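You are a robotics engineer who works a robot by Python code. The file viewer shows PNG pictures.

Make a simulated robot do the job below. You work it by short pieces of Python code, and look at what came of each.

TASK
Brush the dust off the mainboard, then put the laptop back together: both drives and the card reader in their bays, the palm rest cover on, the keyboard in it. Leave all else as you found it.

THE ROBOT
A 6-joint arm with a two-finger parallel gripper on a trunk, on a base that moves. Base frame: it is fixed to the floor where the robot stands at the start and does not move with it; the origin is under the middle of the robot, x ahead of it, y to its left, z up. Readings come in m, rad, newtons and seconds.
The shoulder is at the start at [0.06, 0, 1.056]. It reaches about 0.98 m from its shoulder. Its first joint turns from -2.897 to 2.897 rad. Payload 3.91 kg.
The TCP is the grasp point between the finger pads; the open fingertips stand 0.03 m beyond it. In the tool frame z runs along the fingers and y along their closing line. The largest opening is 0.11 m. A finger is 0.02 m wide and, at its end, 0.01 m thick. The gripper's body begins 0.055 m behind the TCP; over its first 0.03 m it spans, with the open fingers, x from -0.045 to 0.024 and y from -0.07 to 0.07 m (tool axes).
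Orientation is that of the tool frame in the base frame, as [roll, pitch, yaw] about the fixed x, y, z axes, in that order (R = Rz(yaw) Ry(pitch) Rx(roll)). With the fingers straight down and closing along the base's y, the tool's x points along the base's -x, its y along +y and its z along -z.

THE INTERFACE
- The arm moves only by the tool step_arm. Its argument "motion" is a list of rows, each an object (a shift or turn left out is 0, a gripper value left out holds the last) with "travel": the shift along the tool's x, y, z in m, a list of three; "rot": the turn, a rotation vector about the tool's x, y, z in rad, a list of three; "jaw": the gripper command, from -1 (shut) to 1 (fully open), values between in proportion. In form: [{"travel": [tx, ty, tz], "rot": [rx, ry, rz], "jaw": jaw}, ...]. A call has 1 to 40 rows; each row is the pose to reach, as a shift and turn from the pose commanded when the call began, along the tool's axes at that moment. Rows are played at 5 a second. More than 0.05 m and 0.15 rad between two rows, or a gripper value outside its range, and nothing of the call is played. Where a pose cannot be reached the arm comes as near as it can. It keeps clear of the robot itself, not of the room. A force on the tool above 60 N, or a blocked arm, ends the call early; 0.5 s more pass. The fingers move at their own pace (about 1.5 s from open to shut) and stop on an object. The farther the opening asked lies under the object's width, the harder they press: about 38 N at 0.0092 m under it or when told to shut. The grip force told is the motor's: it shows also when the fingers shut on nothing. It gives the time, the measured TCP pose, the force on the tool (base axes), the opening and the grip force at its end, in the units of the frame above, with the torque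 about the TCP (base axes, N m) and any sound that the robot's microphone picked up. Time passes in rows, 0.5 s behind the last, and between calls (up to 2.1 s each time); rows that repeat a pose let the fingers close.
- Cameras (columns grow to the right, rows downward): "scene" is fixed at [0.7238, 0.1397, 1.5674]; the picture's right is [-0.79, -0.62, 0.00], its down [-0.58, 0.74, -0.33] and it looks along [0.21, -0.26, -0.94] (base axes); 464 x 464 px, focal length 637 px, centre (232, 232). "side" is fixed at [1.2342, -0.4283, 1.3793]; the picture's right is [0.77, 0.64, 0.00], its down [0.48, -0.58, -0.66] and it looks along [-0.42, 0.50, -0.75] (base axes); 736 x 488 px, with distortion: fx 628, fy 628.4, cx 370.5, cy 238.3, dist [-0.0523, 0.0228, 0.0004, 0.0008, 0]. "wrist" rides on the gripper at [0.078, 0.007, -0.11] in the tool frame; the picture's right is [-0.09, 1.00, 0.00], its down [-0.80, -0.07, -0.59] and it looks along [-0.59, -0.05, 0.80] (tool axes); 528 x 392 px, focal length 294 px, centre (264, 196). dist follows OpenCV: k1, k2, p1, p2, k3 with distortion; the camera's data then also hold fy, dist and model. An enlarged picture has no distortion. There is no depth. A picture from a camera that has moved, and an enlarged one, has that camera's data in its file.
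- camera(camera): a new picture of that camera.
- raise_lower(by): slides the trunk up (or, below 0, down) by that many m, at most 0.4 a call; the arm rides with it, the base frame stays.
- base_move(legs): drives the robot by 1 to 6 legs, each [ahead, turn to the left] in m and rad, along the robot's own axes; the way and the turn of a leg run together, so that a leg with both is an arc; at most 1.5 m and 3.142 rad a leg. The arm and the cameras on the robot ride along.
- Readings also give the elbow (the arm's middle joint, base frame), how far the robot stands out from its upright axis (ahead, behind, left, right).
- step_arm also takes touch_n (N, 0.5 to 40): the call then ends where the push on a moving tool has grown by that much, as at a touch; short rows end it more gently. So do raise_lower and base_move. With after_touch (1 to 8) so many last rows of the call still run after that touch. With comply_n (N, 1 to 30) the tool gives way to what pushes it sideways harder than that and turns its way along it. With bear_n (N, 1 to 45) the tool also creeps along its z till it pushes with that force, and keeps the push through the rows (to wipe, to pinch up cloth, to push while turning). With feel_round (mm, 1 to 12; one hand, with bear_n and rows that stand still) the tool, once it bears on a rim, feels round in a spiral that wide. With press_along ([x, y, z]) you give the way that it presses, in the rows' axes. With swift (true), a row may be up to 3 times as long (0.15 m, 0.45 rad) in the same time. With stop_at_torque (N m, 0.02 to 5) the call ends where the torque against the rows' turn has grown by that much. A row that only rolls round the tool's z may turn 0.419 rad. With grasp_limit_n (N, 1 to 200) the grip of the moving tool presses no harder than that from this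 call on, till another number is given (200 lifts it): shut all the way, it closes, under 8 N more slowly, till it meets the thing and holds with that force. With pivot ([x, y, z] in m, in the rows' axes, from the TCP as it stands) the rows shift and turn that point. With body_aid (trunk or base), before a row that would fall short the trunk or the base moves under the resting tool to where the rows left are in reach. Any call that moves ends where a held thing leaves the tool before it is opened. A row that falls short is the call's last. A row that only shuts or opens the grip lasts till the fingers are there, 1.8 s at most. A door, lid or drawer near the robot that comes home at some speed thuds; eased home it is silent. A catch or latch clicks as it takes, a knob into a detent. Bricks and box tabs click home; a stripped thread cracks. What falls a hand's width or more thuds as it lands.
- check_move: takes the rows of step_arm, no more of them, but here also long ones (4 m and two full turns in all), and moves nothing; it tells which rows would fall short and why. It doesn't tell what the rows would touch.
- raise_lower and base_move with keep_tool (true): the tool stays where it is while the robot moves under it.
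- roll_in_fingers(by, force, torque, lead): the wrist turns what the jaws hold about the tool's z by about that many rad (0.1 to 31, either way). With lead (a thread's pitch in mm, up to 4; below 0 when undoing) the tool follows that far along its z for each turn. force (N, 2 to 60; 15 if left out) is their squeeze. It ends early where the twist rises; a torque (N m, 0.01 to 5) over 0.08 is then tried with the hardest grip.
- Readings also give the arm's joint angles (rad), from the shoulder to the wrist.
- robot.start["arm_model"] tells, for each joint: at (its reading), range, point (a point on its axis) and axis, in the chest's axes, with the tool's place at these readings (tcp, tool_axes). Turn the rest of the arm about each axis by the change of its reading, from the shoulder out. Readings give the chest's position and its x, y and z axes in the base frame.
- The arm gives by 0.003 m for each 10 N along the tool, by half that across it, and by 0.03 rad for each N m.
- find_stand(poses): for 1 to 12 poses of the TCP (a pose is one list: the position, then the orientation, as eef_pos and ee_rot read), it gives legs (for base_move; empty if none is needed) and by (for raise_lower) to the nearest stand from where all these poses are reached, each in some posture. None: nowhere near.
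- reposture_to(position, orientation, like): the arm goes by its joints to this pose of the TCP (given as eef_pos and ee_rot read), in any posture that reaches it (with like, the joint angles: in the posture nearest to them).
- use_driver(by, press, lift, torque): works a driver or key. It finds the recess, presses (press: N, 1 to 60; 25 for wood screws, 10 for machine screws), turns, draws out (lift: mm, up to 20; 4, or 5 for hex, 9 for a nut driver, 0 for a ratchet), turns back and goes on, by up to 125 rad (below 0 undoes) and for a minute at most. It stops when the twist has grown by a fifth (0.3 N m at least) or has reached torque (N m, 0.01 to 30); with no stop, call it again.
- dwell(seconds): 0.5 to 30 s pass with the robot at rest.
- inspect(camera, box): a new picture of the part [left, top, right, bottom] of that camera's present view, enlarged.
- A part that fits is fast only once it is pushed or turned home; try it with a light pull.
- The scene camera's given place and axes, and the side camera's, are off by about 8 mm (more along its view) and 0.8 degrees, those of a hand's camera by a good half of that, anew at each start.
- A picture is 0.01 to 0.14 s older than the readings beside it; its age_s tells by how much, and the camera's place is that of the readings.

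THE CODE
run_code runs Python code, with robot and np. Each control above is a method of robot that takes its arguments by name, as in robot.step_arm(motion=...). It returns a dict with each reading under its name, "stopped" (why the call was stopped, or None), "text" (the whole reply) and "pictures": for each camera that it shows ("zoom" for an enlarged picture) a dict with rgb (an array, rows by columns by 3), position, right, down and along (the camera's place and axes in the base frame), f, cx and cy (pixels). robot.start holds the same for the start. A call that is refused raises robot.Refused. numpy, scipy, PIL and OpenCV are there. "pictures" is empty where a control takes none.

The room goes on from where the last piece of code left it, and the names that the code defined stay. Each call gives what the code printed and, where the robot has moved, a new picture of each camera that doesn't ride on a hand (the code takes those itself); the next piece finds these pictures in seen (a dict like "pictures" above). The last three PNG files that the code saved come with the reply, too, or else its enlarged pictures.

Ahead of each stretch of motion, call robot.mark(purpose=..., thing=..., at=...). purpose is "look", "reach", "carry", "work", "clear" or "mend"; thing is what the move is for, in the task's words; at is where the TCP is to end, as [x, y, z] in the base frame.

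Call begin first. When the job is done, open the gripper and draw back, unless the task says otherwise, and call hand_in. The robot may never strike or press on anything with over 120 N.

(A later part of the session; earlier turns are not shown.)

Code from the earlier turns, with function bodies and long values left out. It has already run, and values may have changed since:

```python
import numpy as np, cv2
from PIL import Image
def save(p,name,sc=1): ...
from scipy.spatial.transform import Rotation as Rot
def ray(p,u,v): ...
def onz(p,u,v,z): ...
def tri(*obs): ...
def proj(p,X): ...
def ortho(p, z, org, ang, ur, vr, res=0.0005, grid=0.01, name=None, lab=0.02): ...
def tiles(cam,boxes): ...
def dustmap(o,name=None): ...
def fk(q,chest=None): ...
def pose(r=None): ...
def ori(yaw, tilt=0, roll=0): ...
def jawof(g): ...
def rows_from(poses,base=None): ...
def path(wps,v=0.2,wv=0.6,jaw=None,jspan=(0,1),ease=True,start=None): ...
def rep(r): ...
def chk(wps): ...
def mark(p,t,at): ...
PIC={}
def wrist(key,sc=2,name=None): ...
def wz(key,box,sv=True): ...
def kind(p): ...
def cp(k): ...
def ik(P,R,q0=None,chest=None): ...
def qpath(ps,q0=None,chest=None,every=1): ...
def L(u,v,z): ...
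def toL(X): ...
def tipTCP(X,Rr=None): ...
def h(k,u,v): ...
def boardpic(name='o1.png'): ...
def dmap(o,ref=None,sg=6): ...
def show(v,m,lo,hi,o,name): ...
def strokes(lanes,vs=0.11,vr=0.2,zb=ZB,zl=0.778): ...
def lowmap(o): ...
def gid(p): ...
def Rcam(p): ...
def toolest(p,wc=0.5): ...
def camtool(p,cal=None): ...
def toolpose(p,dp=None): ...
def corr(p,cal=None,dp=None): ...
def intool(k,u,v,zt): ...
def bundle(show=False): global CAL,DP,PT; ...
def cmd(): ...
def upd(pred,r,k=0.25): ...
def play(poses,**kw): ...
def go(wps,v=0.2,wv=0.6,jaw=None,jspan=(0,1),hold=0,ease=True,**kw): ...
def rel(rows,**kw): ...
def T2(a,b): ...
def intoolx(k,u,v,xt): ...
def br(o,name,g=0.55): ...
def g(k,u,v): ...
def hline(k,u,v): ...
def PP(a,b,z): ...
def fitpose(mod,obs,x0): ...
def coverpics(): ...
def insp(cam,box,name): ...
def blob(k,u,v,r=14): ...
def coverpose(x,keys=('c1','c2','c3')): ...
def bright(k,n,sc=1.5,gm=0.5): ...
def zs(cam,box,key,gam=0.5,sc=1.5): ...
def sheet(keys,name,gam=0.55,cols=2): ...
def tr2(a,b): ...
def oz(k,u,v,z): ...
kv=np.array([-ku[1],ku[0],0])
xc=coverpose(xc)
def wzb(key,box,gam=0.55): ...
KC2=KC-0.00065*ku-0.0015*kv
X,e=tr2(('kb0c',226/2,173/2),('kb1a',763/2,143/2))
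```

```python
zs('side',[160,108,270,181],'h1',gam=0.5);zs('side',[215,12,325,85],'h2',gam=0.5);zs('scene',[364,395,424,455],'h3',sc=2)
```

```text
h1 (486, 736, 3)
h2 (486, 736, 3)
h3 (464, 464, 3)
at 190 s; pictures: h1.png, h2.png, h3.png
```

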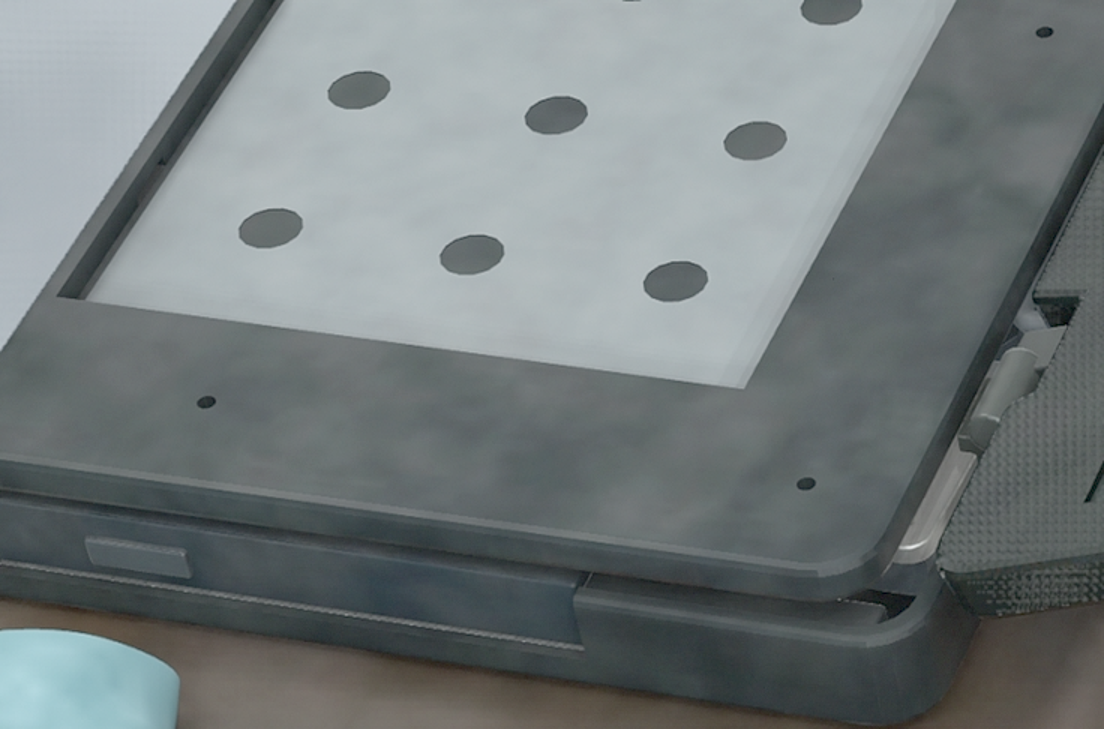

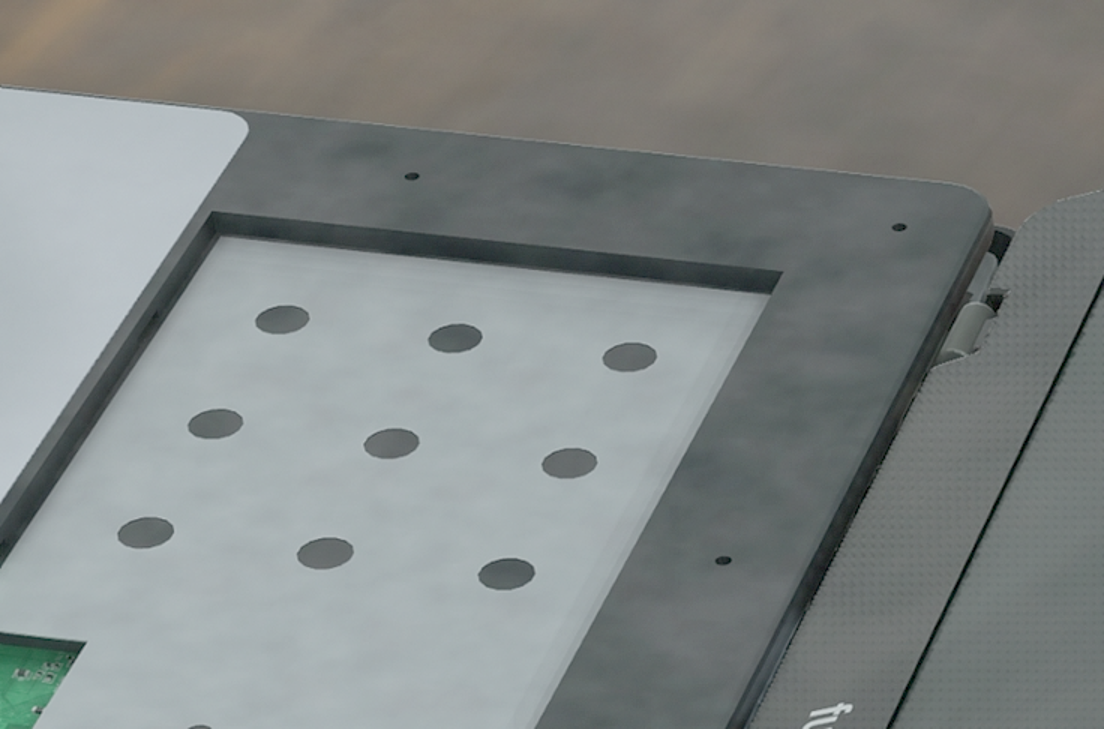

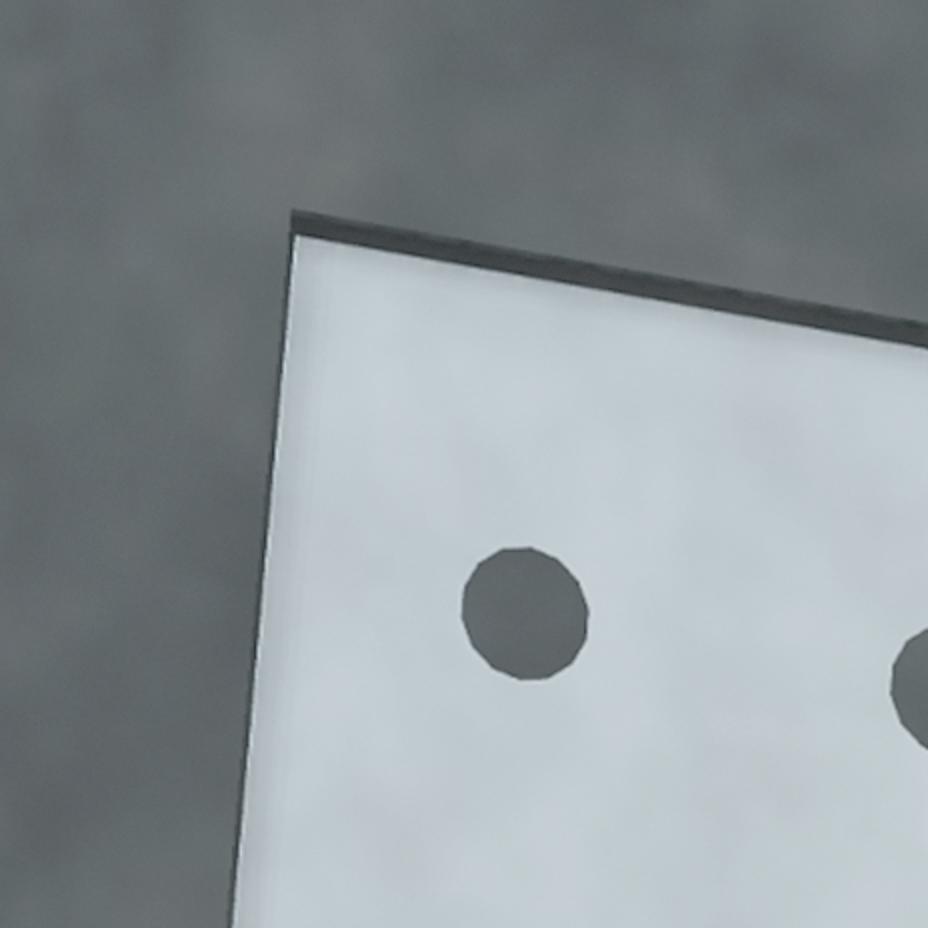

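```python
def CF(x=None):
    x=xc if x is None else x
    return x[:3].copy(),Rot.from_euler('xyz',x[3:]).as_matrix()
def incov(k,u,v,c):
    O,Rm=CF();o,d=ray(cp(k),u,v);o=Rm.T@(o-O);d=Rm.T@d;return o+d*(c-o[2])/d[2]
O,Rm=CF()
X,e=tr2(('h1',744/1.5,388/1.5),('h3',291/2,209/2));print('RR top',Rm.T@(X-O),e);ct=(Rm.T@(X-O))[2]
for n,k,u,v in [('FR','h1',57,296),('FL','h2',212,211),('RL','h2',783,271)]: print(n,incov(k,u/1.5,v/1.5,ct))
print('slot',incov('h1',163/1.5,165/1.5,0.0),incov('h2',157/1.5,322/1.5,0.0))
print('tabs in tool',[np.round(intool('kb3',u,v,0.0293)[:2]*1000,1) for u,v in [(734,126.5),(700.5,429)]])
print('F8/F9 gap',np.round(intool('kb3a',625,243,0.0265)*1000,1))
print(' rear',[np.round(intool('kb3a',u,v,0.0265)[:2]*1000,1) for u,v in [(326,0),(620,783)]])
print(' front',[np.round(intool('kb3b',u,v,0.0265)[:2]*1000,1) for u,v in [(358,0),(275,783)]])
for z in [0.753,0.7535,0.754]:
    A=oz('kb0b',122/2,657/2,z);B=oz('kb0b',889/2,585/2,z);M=oz('kb0c',181/2,152/2,z);print(z,np.linalg.norm(A-B),((A+B)/2-M)@kv, (oz('kb0c',945/2,561/2,0.7507)-M)@kv)
```

```text
RR top [ 0.0955 -0.1515  0.0042] [np.float64(9.067868706213483e-05), np.float64(9.06786870621932e-05)]
FR [-0.0143 -0.1515  0.0042]
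FL [-0.0145  0.1512  0.0042]
RL [0.0953 0.1513 0.0042]
slot [-0.0147 -0.1139  0.    ] [-0.0142  0.1197  0.    ]
tabs in tool [array([42.2, 55.3]), array([-42.9,  55.5])]
F8/F9 gap [ 17.4 -41.5  26.5]
 rear [array([ 32.4, -53.1]), array([-19.7, -53. ])]
 front [array([27.5, 53.3]), array([-22.5,  53.4])]
0.753 0.10731459892969487 0.16765169048337636 0.06045462152225688
0.7535 0.10713494898439198 0.16737103326315028 0.06050492273035137
0.754 0.10695529903908894 0.16709037604292407 0.06055522393844584
at 190 s; pictures: none, as the robot has not moved
```

```python
O,Rm=CF();RKW=Rm@ori(90.1)
def CV(a,b,c): return O+Rm@np.array([a,b,c])
HOV=CV(0.0445,-0.00035,0.0042+0.030+0.010)
P,R=cmd()
wps=[(P+[0,0,0.025],R),(L(0.325,-0.76,0.84),ori(110)),(L(0.39,-0.55,0.858),ori(113)),(L(0.46,-0.35,0.858),ori(116)),(L(0.492,-0.19,0.845),RKW),(HOV+[0,0,0.008],RKW),(HOV,RKW)]
ps=path(wps,v=0.17,start=cmd());print(len(ps));q=qpath(ps,every=4)
mark('carry','keyboard',CV(0.0445,0,0.0345))
r=play(ps+[ps[-1]])
wrist('kb4')
zs('side',[160,108,270,181],'h1',gam=0.5);zs('scene',[364,395,424,455],'h3',sc=2)
```

```text
24
0 [ 0.653 -0.568  0.794] [ 0.44  1.18  0.    0.98 -0.    0.98 -2.74] 0.0
4 [ 0.634 -0.469  0.848] [ 0.36  0.88  0.    1.45 -0.    0.81 -2.69] 0.0
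8 [ 0.609 -0.338  0.858] [ 0.21  0.68  0.    1.85 -0.    0.61 -2.58] 0.0
12 [ 0.589 -0.208  0.858] [-0.01  0.55  0.    2.12 -0.    0.47 -2.39] 0.0
16 [ 0.568 -0.08   0.858] [-0.29  0.48  0.    2.28  0.    0.38 -2.14] 0.0
20 [0.53  0.046 0.848] [-0.64  0.47  0.    2.38  0.01  0.28 -1.83] 0.0
23 [0.508 0.098 0.82 ] [-0.79  0.54  0.    2.39  0.    0.2  -1.67] 0.0
t 195.6 pos [0.509, 0.0995, 0.8185] rot [-3.127, 0.001, -1.093] F [0.6, 0.1, -1.1] T [-0.03, 0.04, 0.0] gap 0.107 gf 37.8 stop None
   q [-0.796, 0.545, 0.0, 2.391, 0.003, 0.194, -1.663] chest [0.1251, -0.0129, 1.0559]
   > joints allow a turn about the tool's z of: [4.712, -1.396]
   L [ 0.4961 -0.1511  0.8185] cmdL [ 0.4947 -0.1518  0.8194]
h1 (486, 736, 3)
h3 (464, 464, 3)
at 196 s; pictures: scene, side, kb4.png, h1.png, h3.png
```

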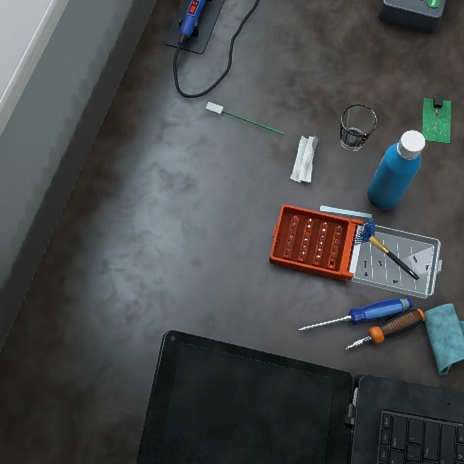

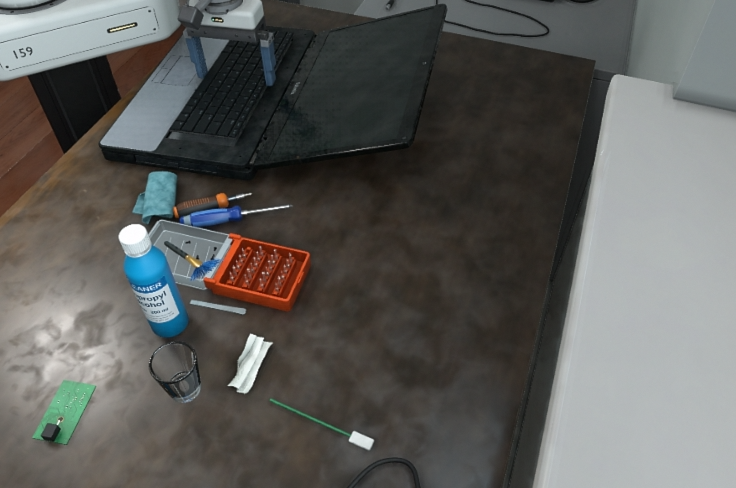

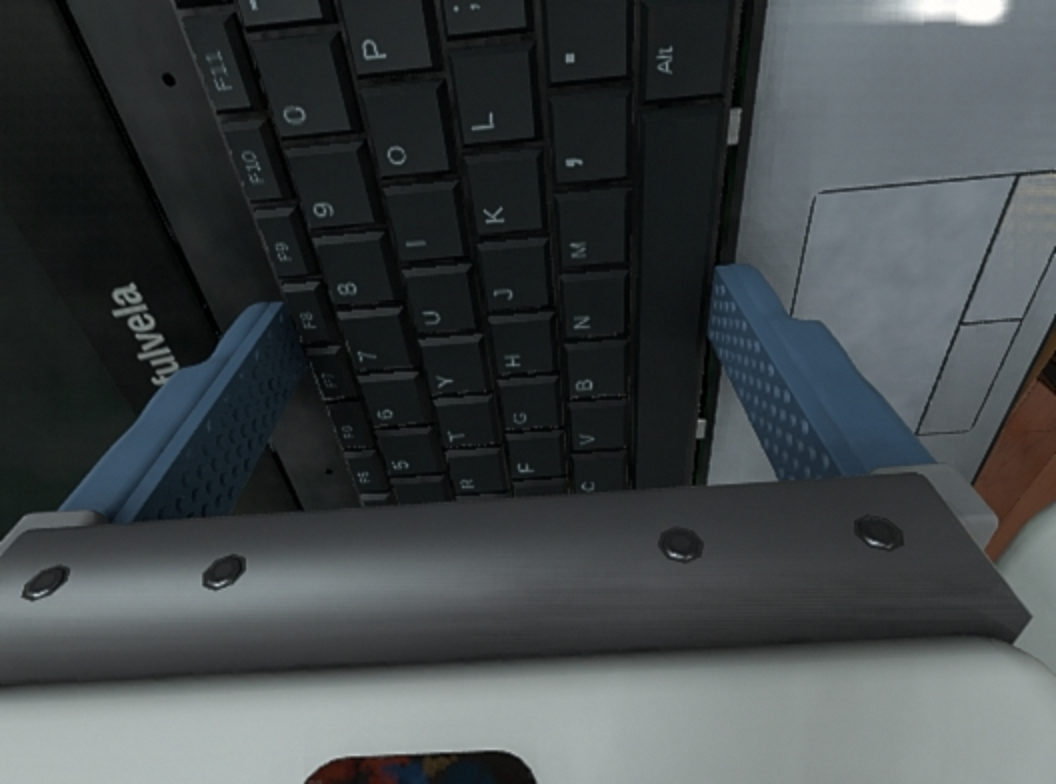

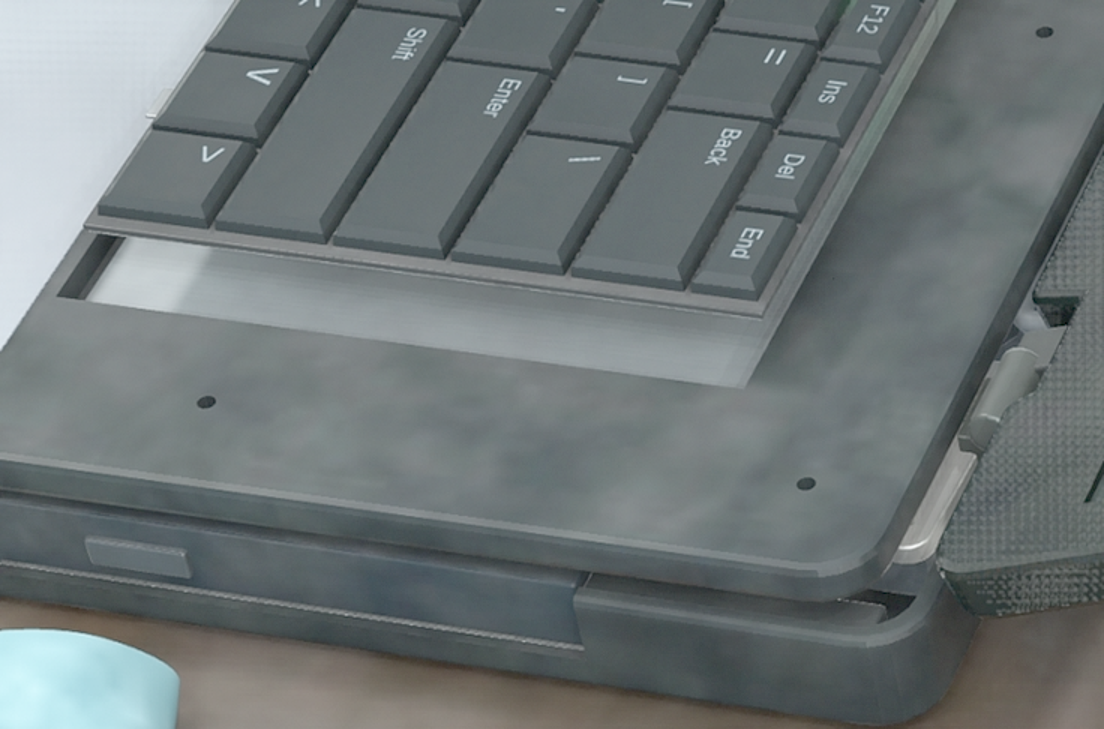

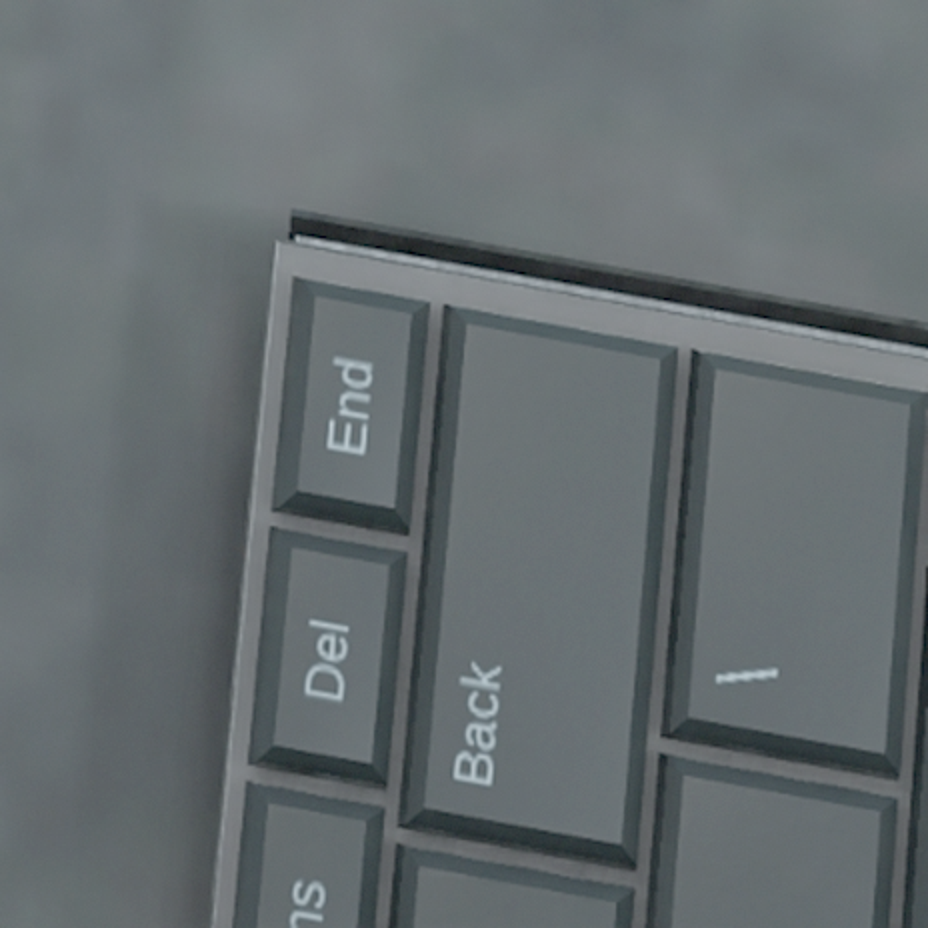

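```python
O,Rm=CF()
X,e=tr2(('h1',763/1.5,312/1.5),('h3',276/2,240/2));Y=Rm.T@(X-O);print('kb RR top',Y,e)
print('kb FR',incov('h1',83/1.5,225/1.5,Y[2]))
zs('side',[250,15,325,65],'h2',gam=0.5)
wzb('kb4a',[330,30,420,97]);wzb('kb4b',[310,180,400,247])
Pt,Rt=pose();print('tool in cover',Rm.T@(Pt-O),Rot.from_matrix(RKW.T@Rt).as_rotvec())
```

```text
kb RR top [ 0.0991 -0.1476  0.0161] [np.float64(0.00018999455348444065), np.float64(0.00018999455348430903)]
kb FR [-0.0082 -0.1482  0.0161]
h2 (486, 736, 3)
tool in cover [0.0464 0.0006 0.043 ] [ 0.0049 -0.0019  0.0076]
at 196 s; pictures: h2.png, kb4a.png, kb4b.png
```

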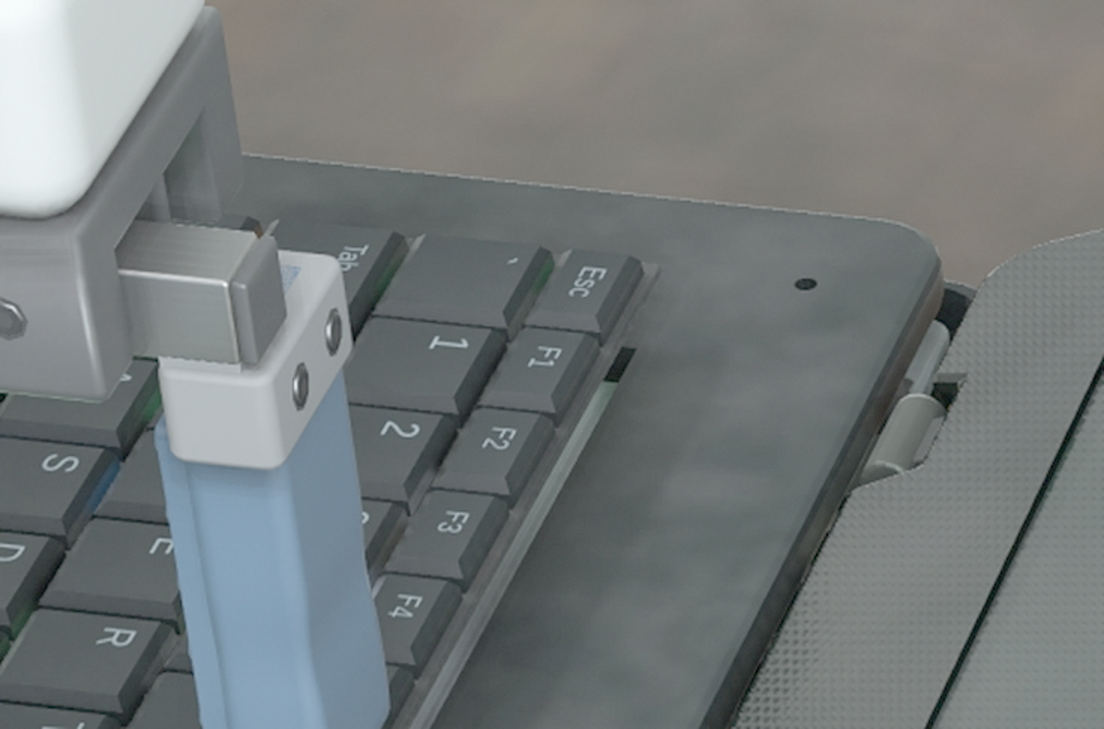

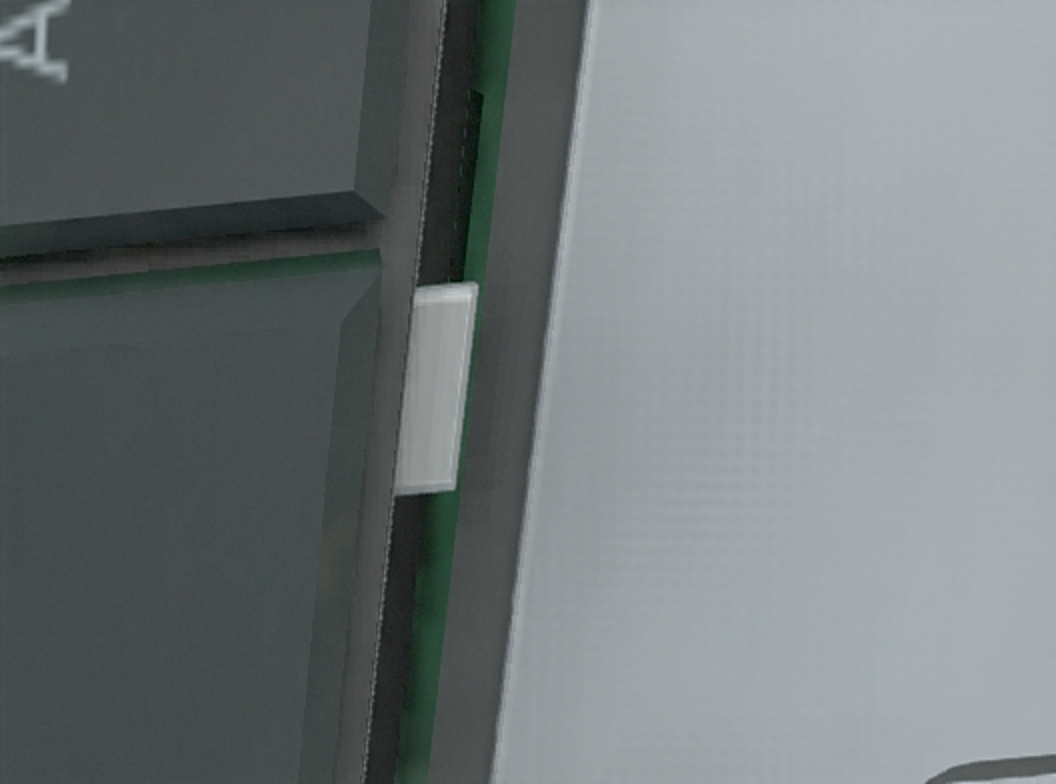

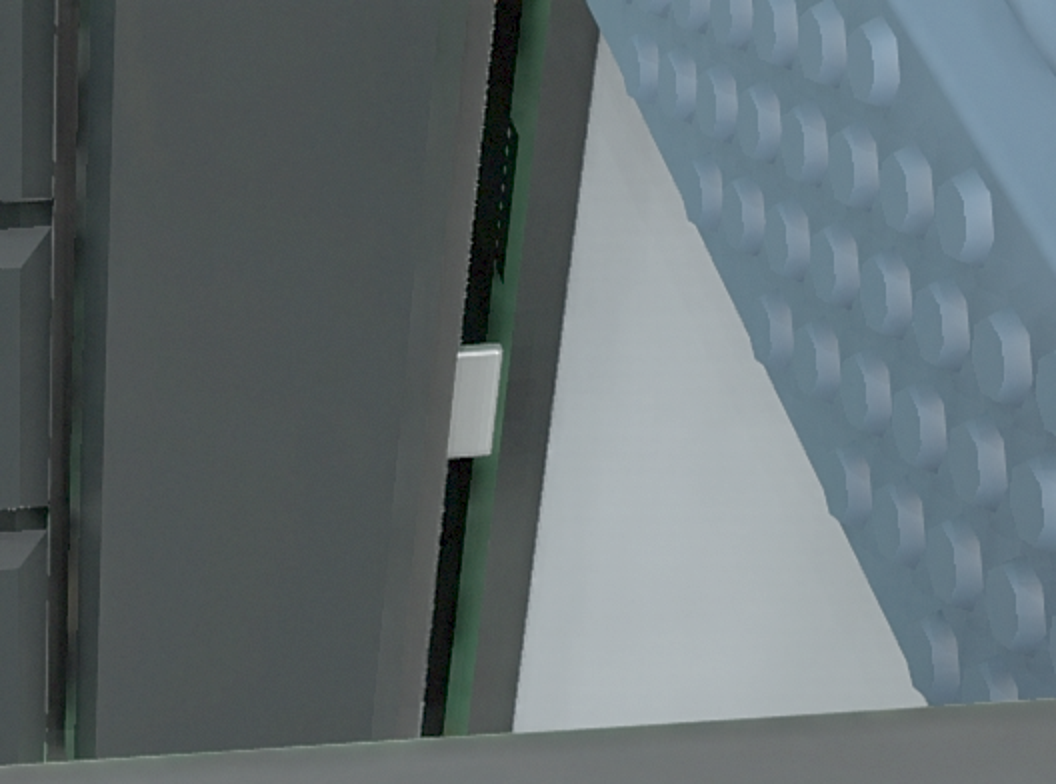

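```python
for c in [0.0155,0.0161,0.0167]: print('RL',incov('h2',660/1.5,264/1.5,c))
print('check hole',incov('h2',805/1.5,284/1.5,0.0042), incov('h1',806/1.5,484/1.5,0.0042))
# wall top edge and slots in tool frame
zt=0.043-0.0042
print('wall top',[np.round(intool(k,u,v,zt)[:2]*1000,1) for k,u,v in [('kb4a',514,0),('kb4a',432,783),('kb4b',550,0),('kb4b',468,735)]])
print('kb front',[np.round(intool(k,u,v,0.0267)[:2]*1000,1) for k,u,v in [('kb4a',446,0),('kb4a',364,783),('kb4b',496,0),('kb4b',422,735)]])
print('tab',[np.round(intool(k,u,v,0.0293)[:2]*1000,1) for k,u,v in [('kb4a',478,283),('kb4a',456,490),('kb4b',502,345),('kb4b',491,456)]])
print('slot',[np.round(intool(k,u,v,0.043)[:2]*1000,1) for k,u,v in [('kb4a',471,90),('kb4b',511,118),('kb4b',497,270)]])
```

```text
RL [0.0993 0.1524 0.0155]
RL [0.0996 0.1515 0.0161]
RL [0.1    0.1505 0.0167]
check hole [0.1119 0.1698 0.0042] [ 0.1121 -0.1702  0.0042]
wall top [array([53.2, 59.5]), array([24.3, 60. ]), array([-24.7,  60. ]), array([-77.2,  60.4])]
kb front [array([55.3, 53.3]), array([28.8, 53.4]), array([-16.1,  53.6]), array([-64.2,  54. ])]
tab [array([45.7, 56.4]), array([38.6, 56.5]), array([-39.1,  56.6]), array([-46.5,  56.7])]
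slot [array([49.6, 59.6]), array([-35. ,  60.1]), array([-45.3,  60.3])]
at 196 s; pictures: none, as the robot has not moved
```

```python
r=rel([([0.0012,0.0007,0.003],[-0.002,0,0]),([0.0022,0.0012,0.006],[-0.004,0,0]),([0.0022,0.0012,0.006],[-0.004,0,0])])
zs('side',[160,108,270,181],'h1',gam=0.5);zs('scene',[364,395,424,455],'h3',sc=2);zs('side',[250,15,325,65],'h2',gam=0.5)
wzb('kb5a',[330,30,420,97]);wzb('kb5b',[310,180,400,247])
Pt,Rt=pose();print('tool in cover',Rm.T@(Pt-O),Rot.from_matrix(RKW.T@Rt).as_rotvec())
def mos(keys,name,gam=0.55):
    ims=[cv2.resize((255*(PIC[k]['rgb']/255.)**gam).astype(np.uint8),None,fx=s,fy=s,interpolation=cv2.INTER_CUBIC) for k,s in keys]
    H=max(i.shape[0] for i in ims);Image.fromarray(np.hstack([np.pad(i,((0,H-i.shape[0]),(0,0),(0,0))) for i in ims])).save(name)
mos([('h3',1.5),('h2',1)],'h3.png')
```

```text
t 196.4 pos [0.5083, 0.0962, 0.8134] rot [-3.127, 0.001, -1.093] F [-0.8, -0.5, -1.7] T [-0.02, 0.0, 0.0] gap 0.107 gf 38.1 stop None
   q [-0.789, 0.559, 0.0, 2.393, 0.002, 0.176, -1.669] chest [0.125, -0.0129, 1.0559]
   > joints allow a turn about the tool's z of: [4.712, -1.396]
   L [ 0.494  -0.1537  0.8134] cmdL [ 0.4937 -0.1539  0.8134]
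h1 (486, 736, 3)
h3 (464, 464, 3)
h2 (486, 736, 3)
tool in cover [ 0.0442 -0.002   0.0379] [ 0.0049 -0.0019  0.0076]
at 196 s; pictures: scene, side, kb5a.png, kb5b.png, h3.png
```

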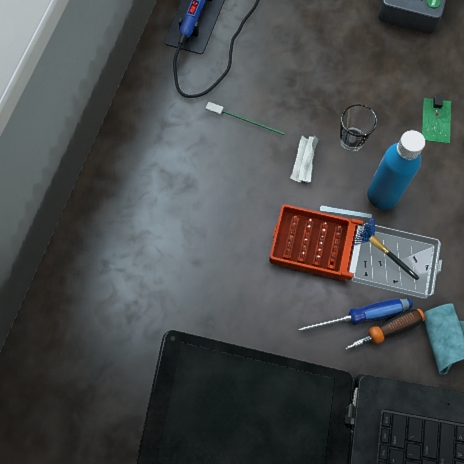

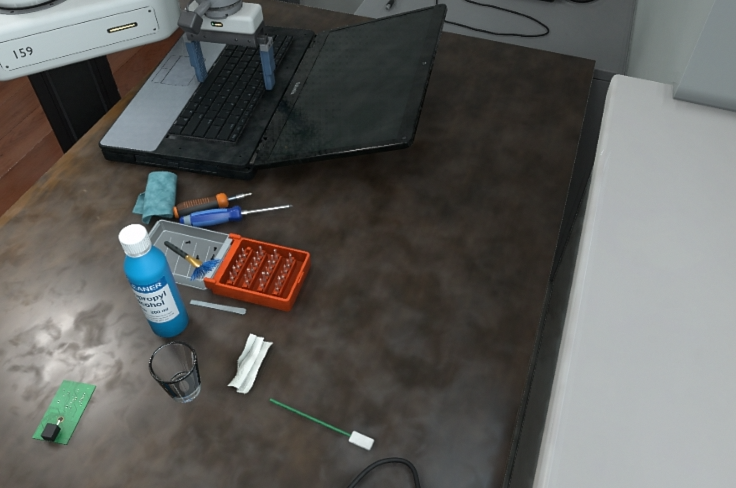

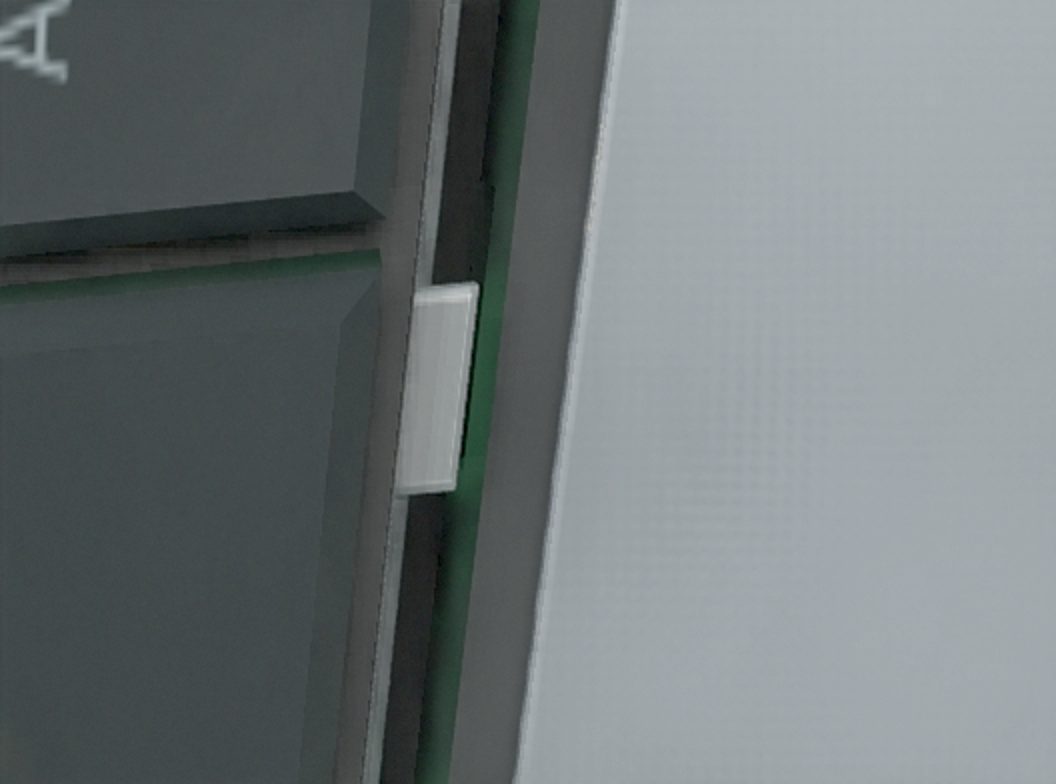

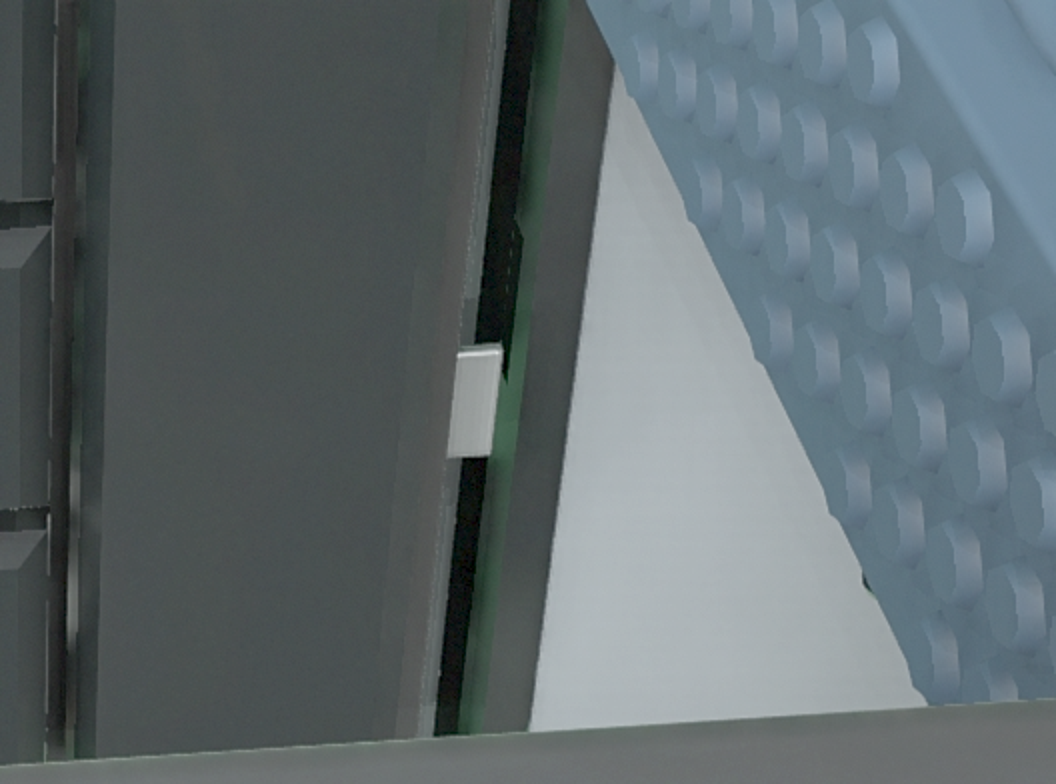

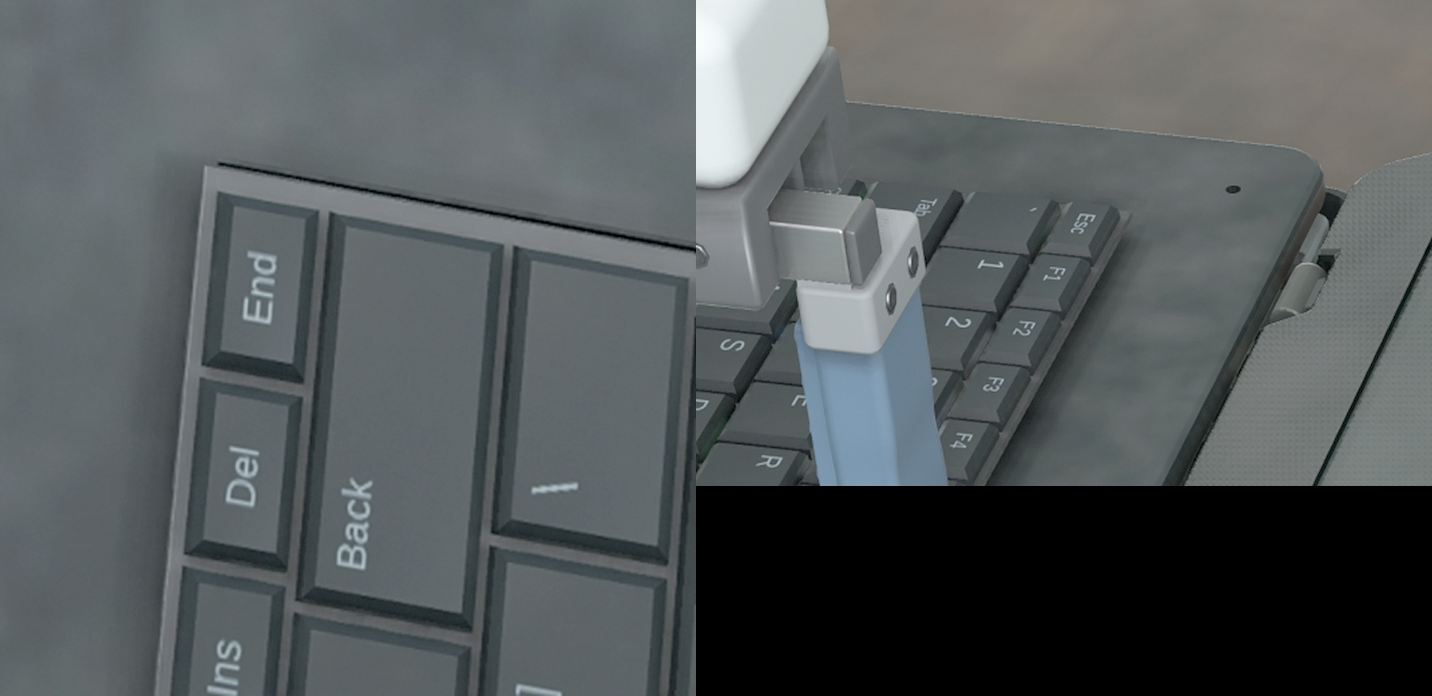

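```python
for c in [0.010,0.0105,0.011]: print(c,'RR',incov('h3',205/1.5,166/1.5,c),'RL',incov('h2',1131-696,211,c))
for hz in [0.037,0.038]:
    print(hz,'slot',[np.round(intool(k,u,v,hz)[:2]*1000,1) for k,u,v in [('kb5a',482,180),('kb5b',516,215),('kb5b',503,372)]],'wall top',[np.round(intool(k,u,v,hz-0.0042)[:2]*1000,1) for k,u,v in [('kb5a',539,0),('kb5b',485,730)]])
im=Image.fromarray((255*(PIC['h1']['rgb']/255.)**0.5).astype(np.uint8));im.resize((1104,729),Image.BICUBIC).save('h1.png')
```

```text
0.01 RR [ 0.0979 -0.1497  0.01  ] RL [0.0986 0.1494 0.01  ]
0.0105 RR [ 0.098  -0.1496  0.0105] RL [0.0989 0.1486 0.0105]
0.011 RR [ 0.0981 -0.1496  0.011 ] RL [0.0992 0.1478 0.011 ]
0.037 slot [array([47.6, 58.6]), array([-36.8,  59. ]), array([-47.5,  59.3])] wall top [array([54.1, 58.5]), array([-70.5,  59.4])]
0.038 slot [array([47.4, 58.9]), array([-37.6,  59.3]), array([-48.4,  59.7])] wall top [array([53.9, 58.8]), array([-71.6,  59.7])]
at 196 s; pictures: h1.png
```

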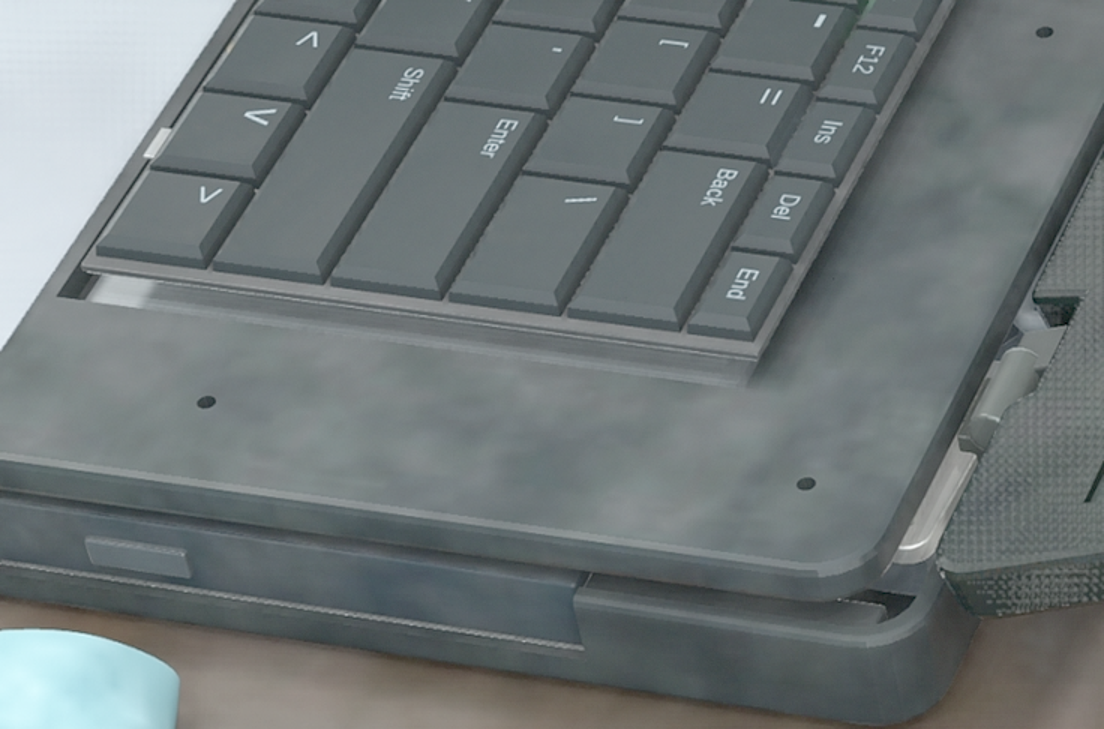

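```python
r=rel([([0,0,z],) for z in (0.0015,0.0028,0.004,0.005)],touch_n=2.5)
zs('side',[160,108,270,181],'h1',gam=0.5);zs('scene',[364,395,424,455],'h3',sc=2)
wzb('kb6a',[330,30,420,97])
Pt,Rt=pose();print('tool in cover',Rm.T@(Pt-O),Rot.from_matrix(RKW.T@Rt).as_rotvec())
```

```text
t 197.8 pos [0.5069, 0.0966, 0.8114] rot [-3.127, 0.001, -1.093] F [0.0, 0.0, -1.2] T [-0.02, 0.03, -0.01] gap 0.107 gf 38.1 stop stopped in row 4: the force on the tool changed by as much as was asked; the commanded pose now lies on the row's line, as far along as the tool got
   q [-0.789, 0.567, 0.0, 2.391, 0.002, 0.169, -1.669] chest [0.125, -0.0129, 1.0558]
   > joints allow a turn about the tool's z of: [4.712, -1.396]
   > stopped in row 4: the force on the tool changed by as much as was asked; the commanded pose now lies on the row's line, as far along as the tool got
   L [ 0.4929 -0.1527  0.8114] cmdL [ 0.4929 -0.1527  0.8114]
h1 (486, 736, 3)
h3 (464, 464, 3)
tool in cover [ 0.0431 -0.001   0.0359] [ 0.0049 -0.0019  0.0076]
at 198 s; pictures: scene, side, h1.png, h3.png, kb6a.png
```

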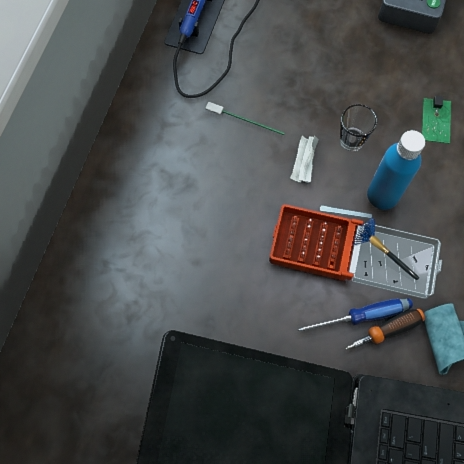

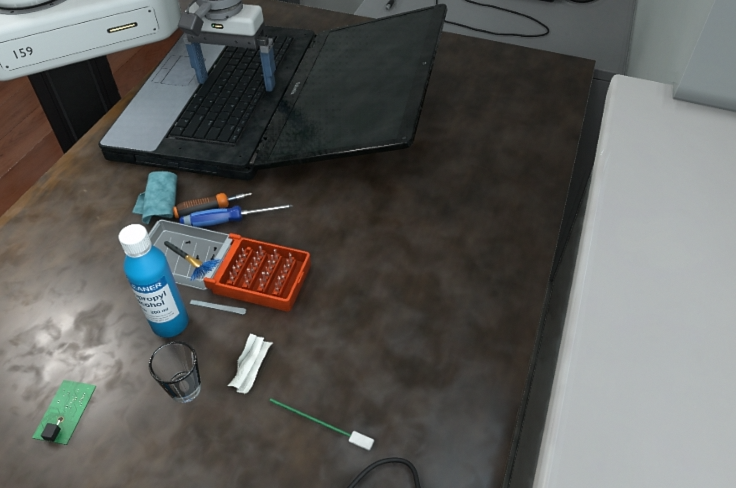

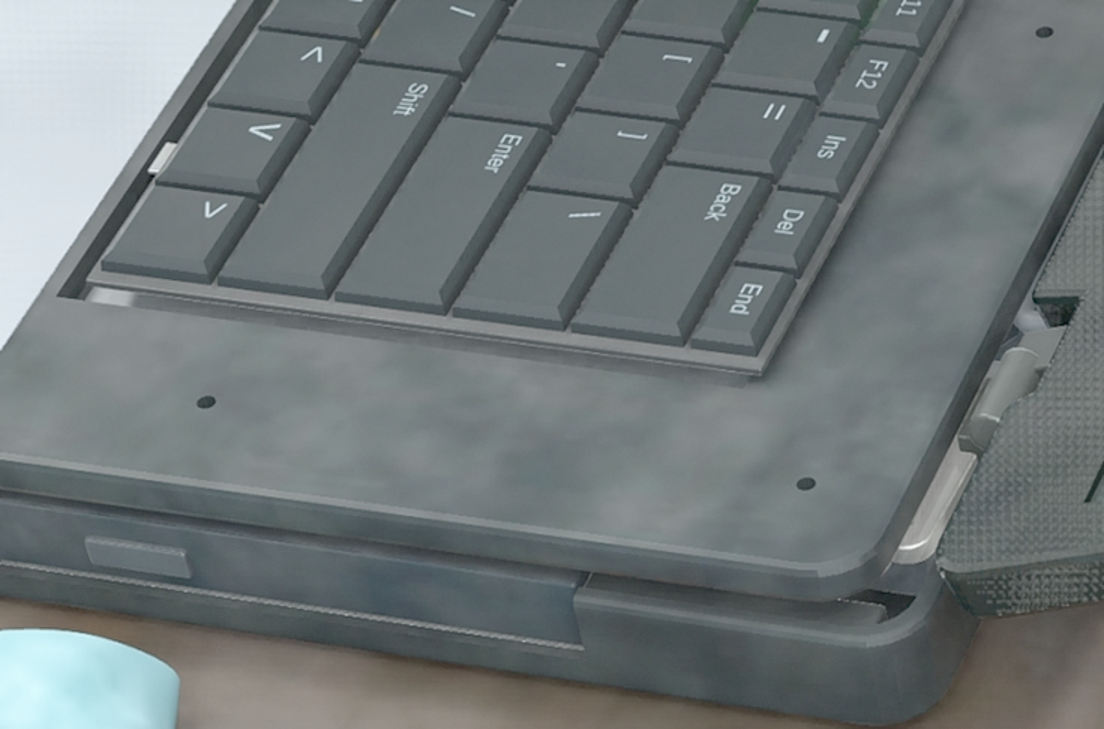

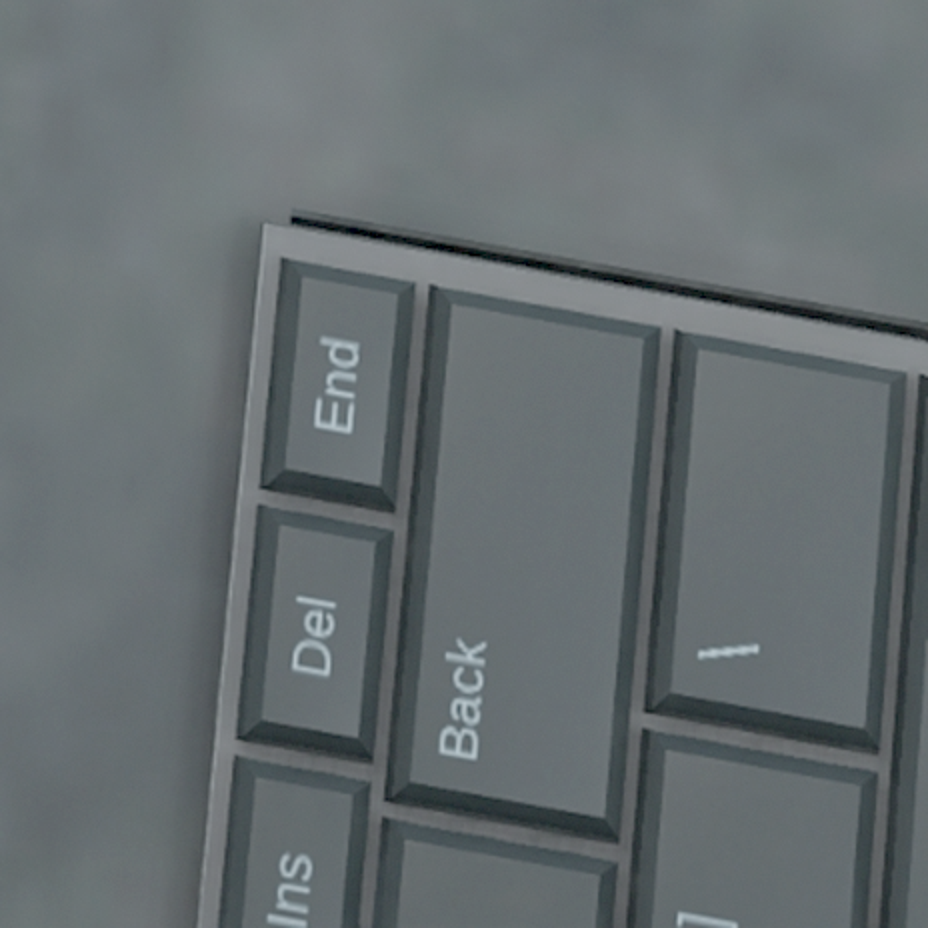

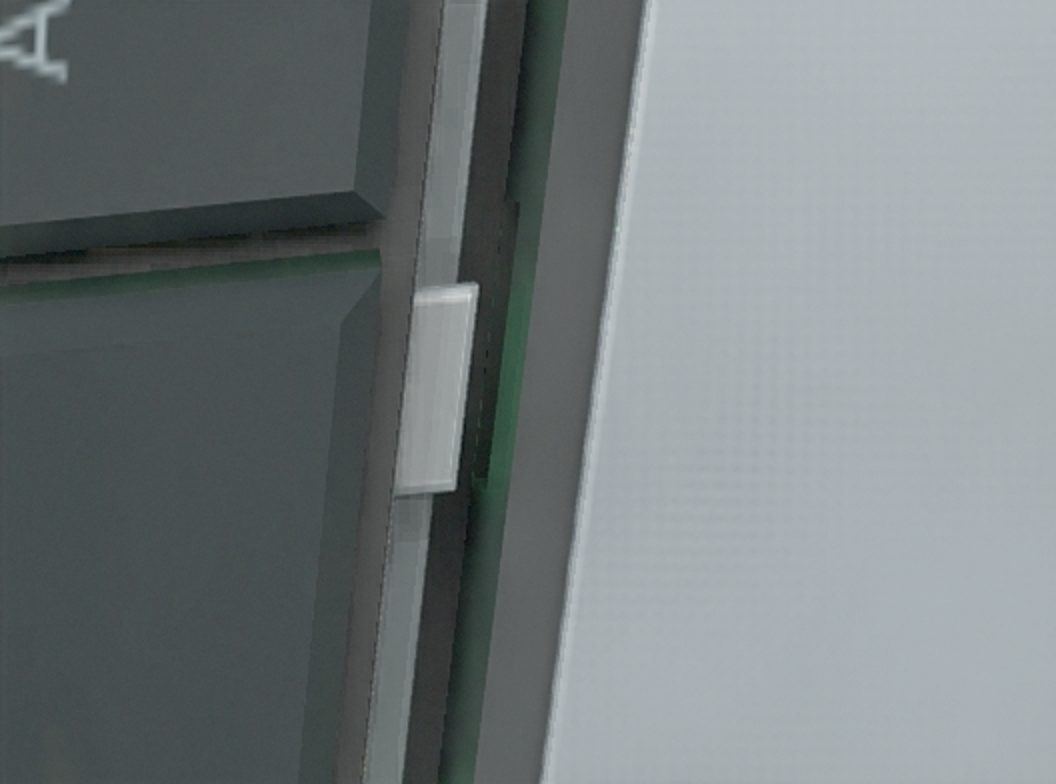

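```python
mark('carry','keyboard',pose()[0])
r=rel([([0,0,0],None,1.0)])
zs('side',[160,108,270,181],'h1',gam=0.5);zs('scene',[364,395,424,455],'h3',sc=2);zs('side',[250,15,325,65],'h2',gam=0.5)
wz('kb7a',[330,30,420,97],sv=False);wz('kb7b',[90,110,210,200],sv=False)
mos([('kb7a',1.4),('kb7b',1.4)],'m1.png');mos([('h3',1.5),('h2',1)],'m2.png')
im=Image.open('h1.png');im.save('m3.png')
```

```text
t 198.3 pos [0.507, 0.0967, 0.8112] rot [-3.127, 0.001, -1.093] F [-0.1, 0.1, 0.9] T [0.01, -0.04, -0.02] gap 0.11 gf 0.0 stop None
   q [-0.789, 0.567, 0.0, 2.391, 0.003, 0.169, -1.669] chest [0.1249, -0.0129, 1.0559]
   > mean force: [0.03, 0.11, -0.46]
   > joints allow a turn about the tool's z of: [4.712, -1.396]
   L [ 0.4931 -0.1526  0.8112] cmdL [ 0.493  -0.1527  0.8114]
h1 (486, 736, 3)
h3 (464, 464, 3)
h2 (486, 736, 3)
at 198 s; pictures: scene, side, m1.png, m2.png, m3.png
```

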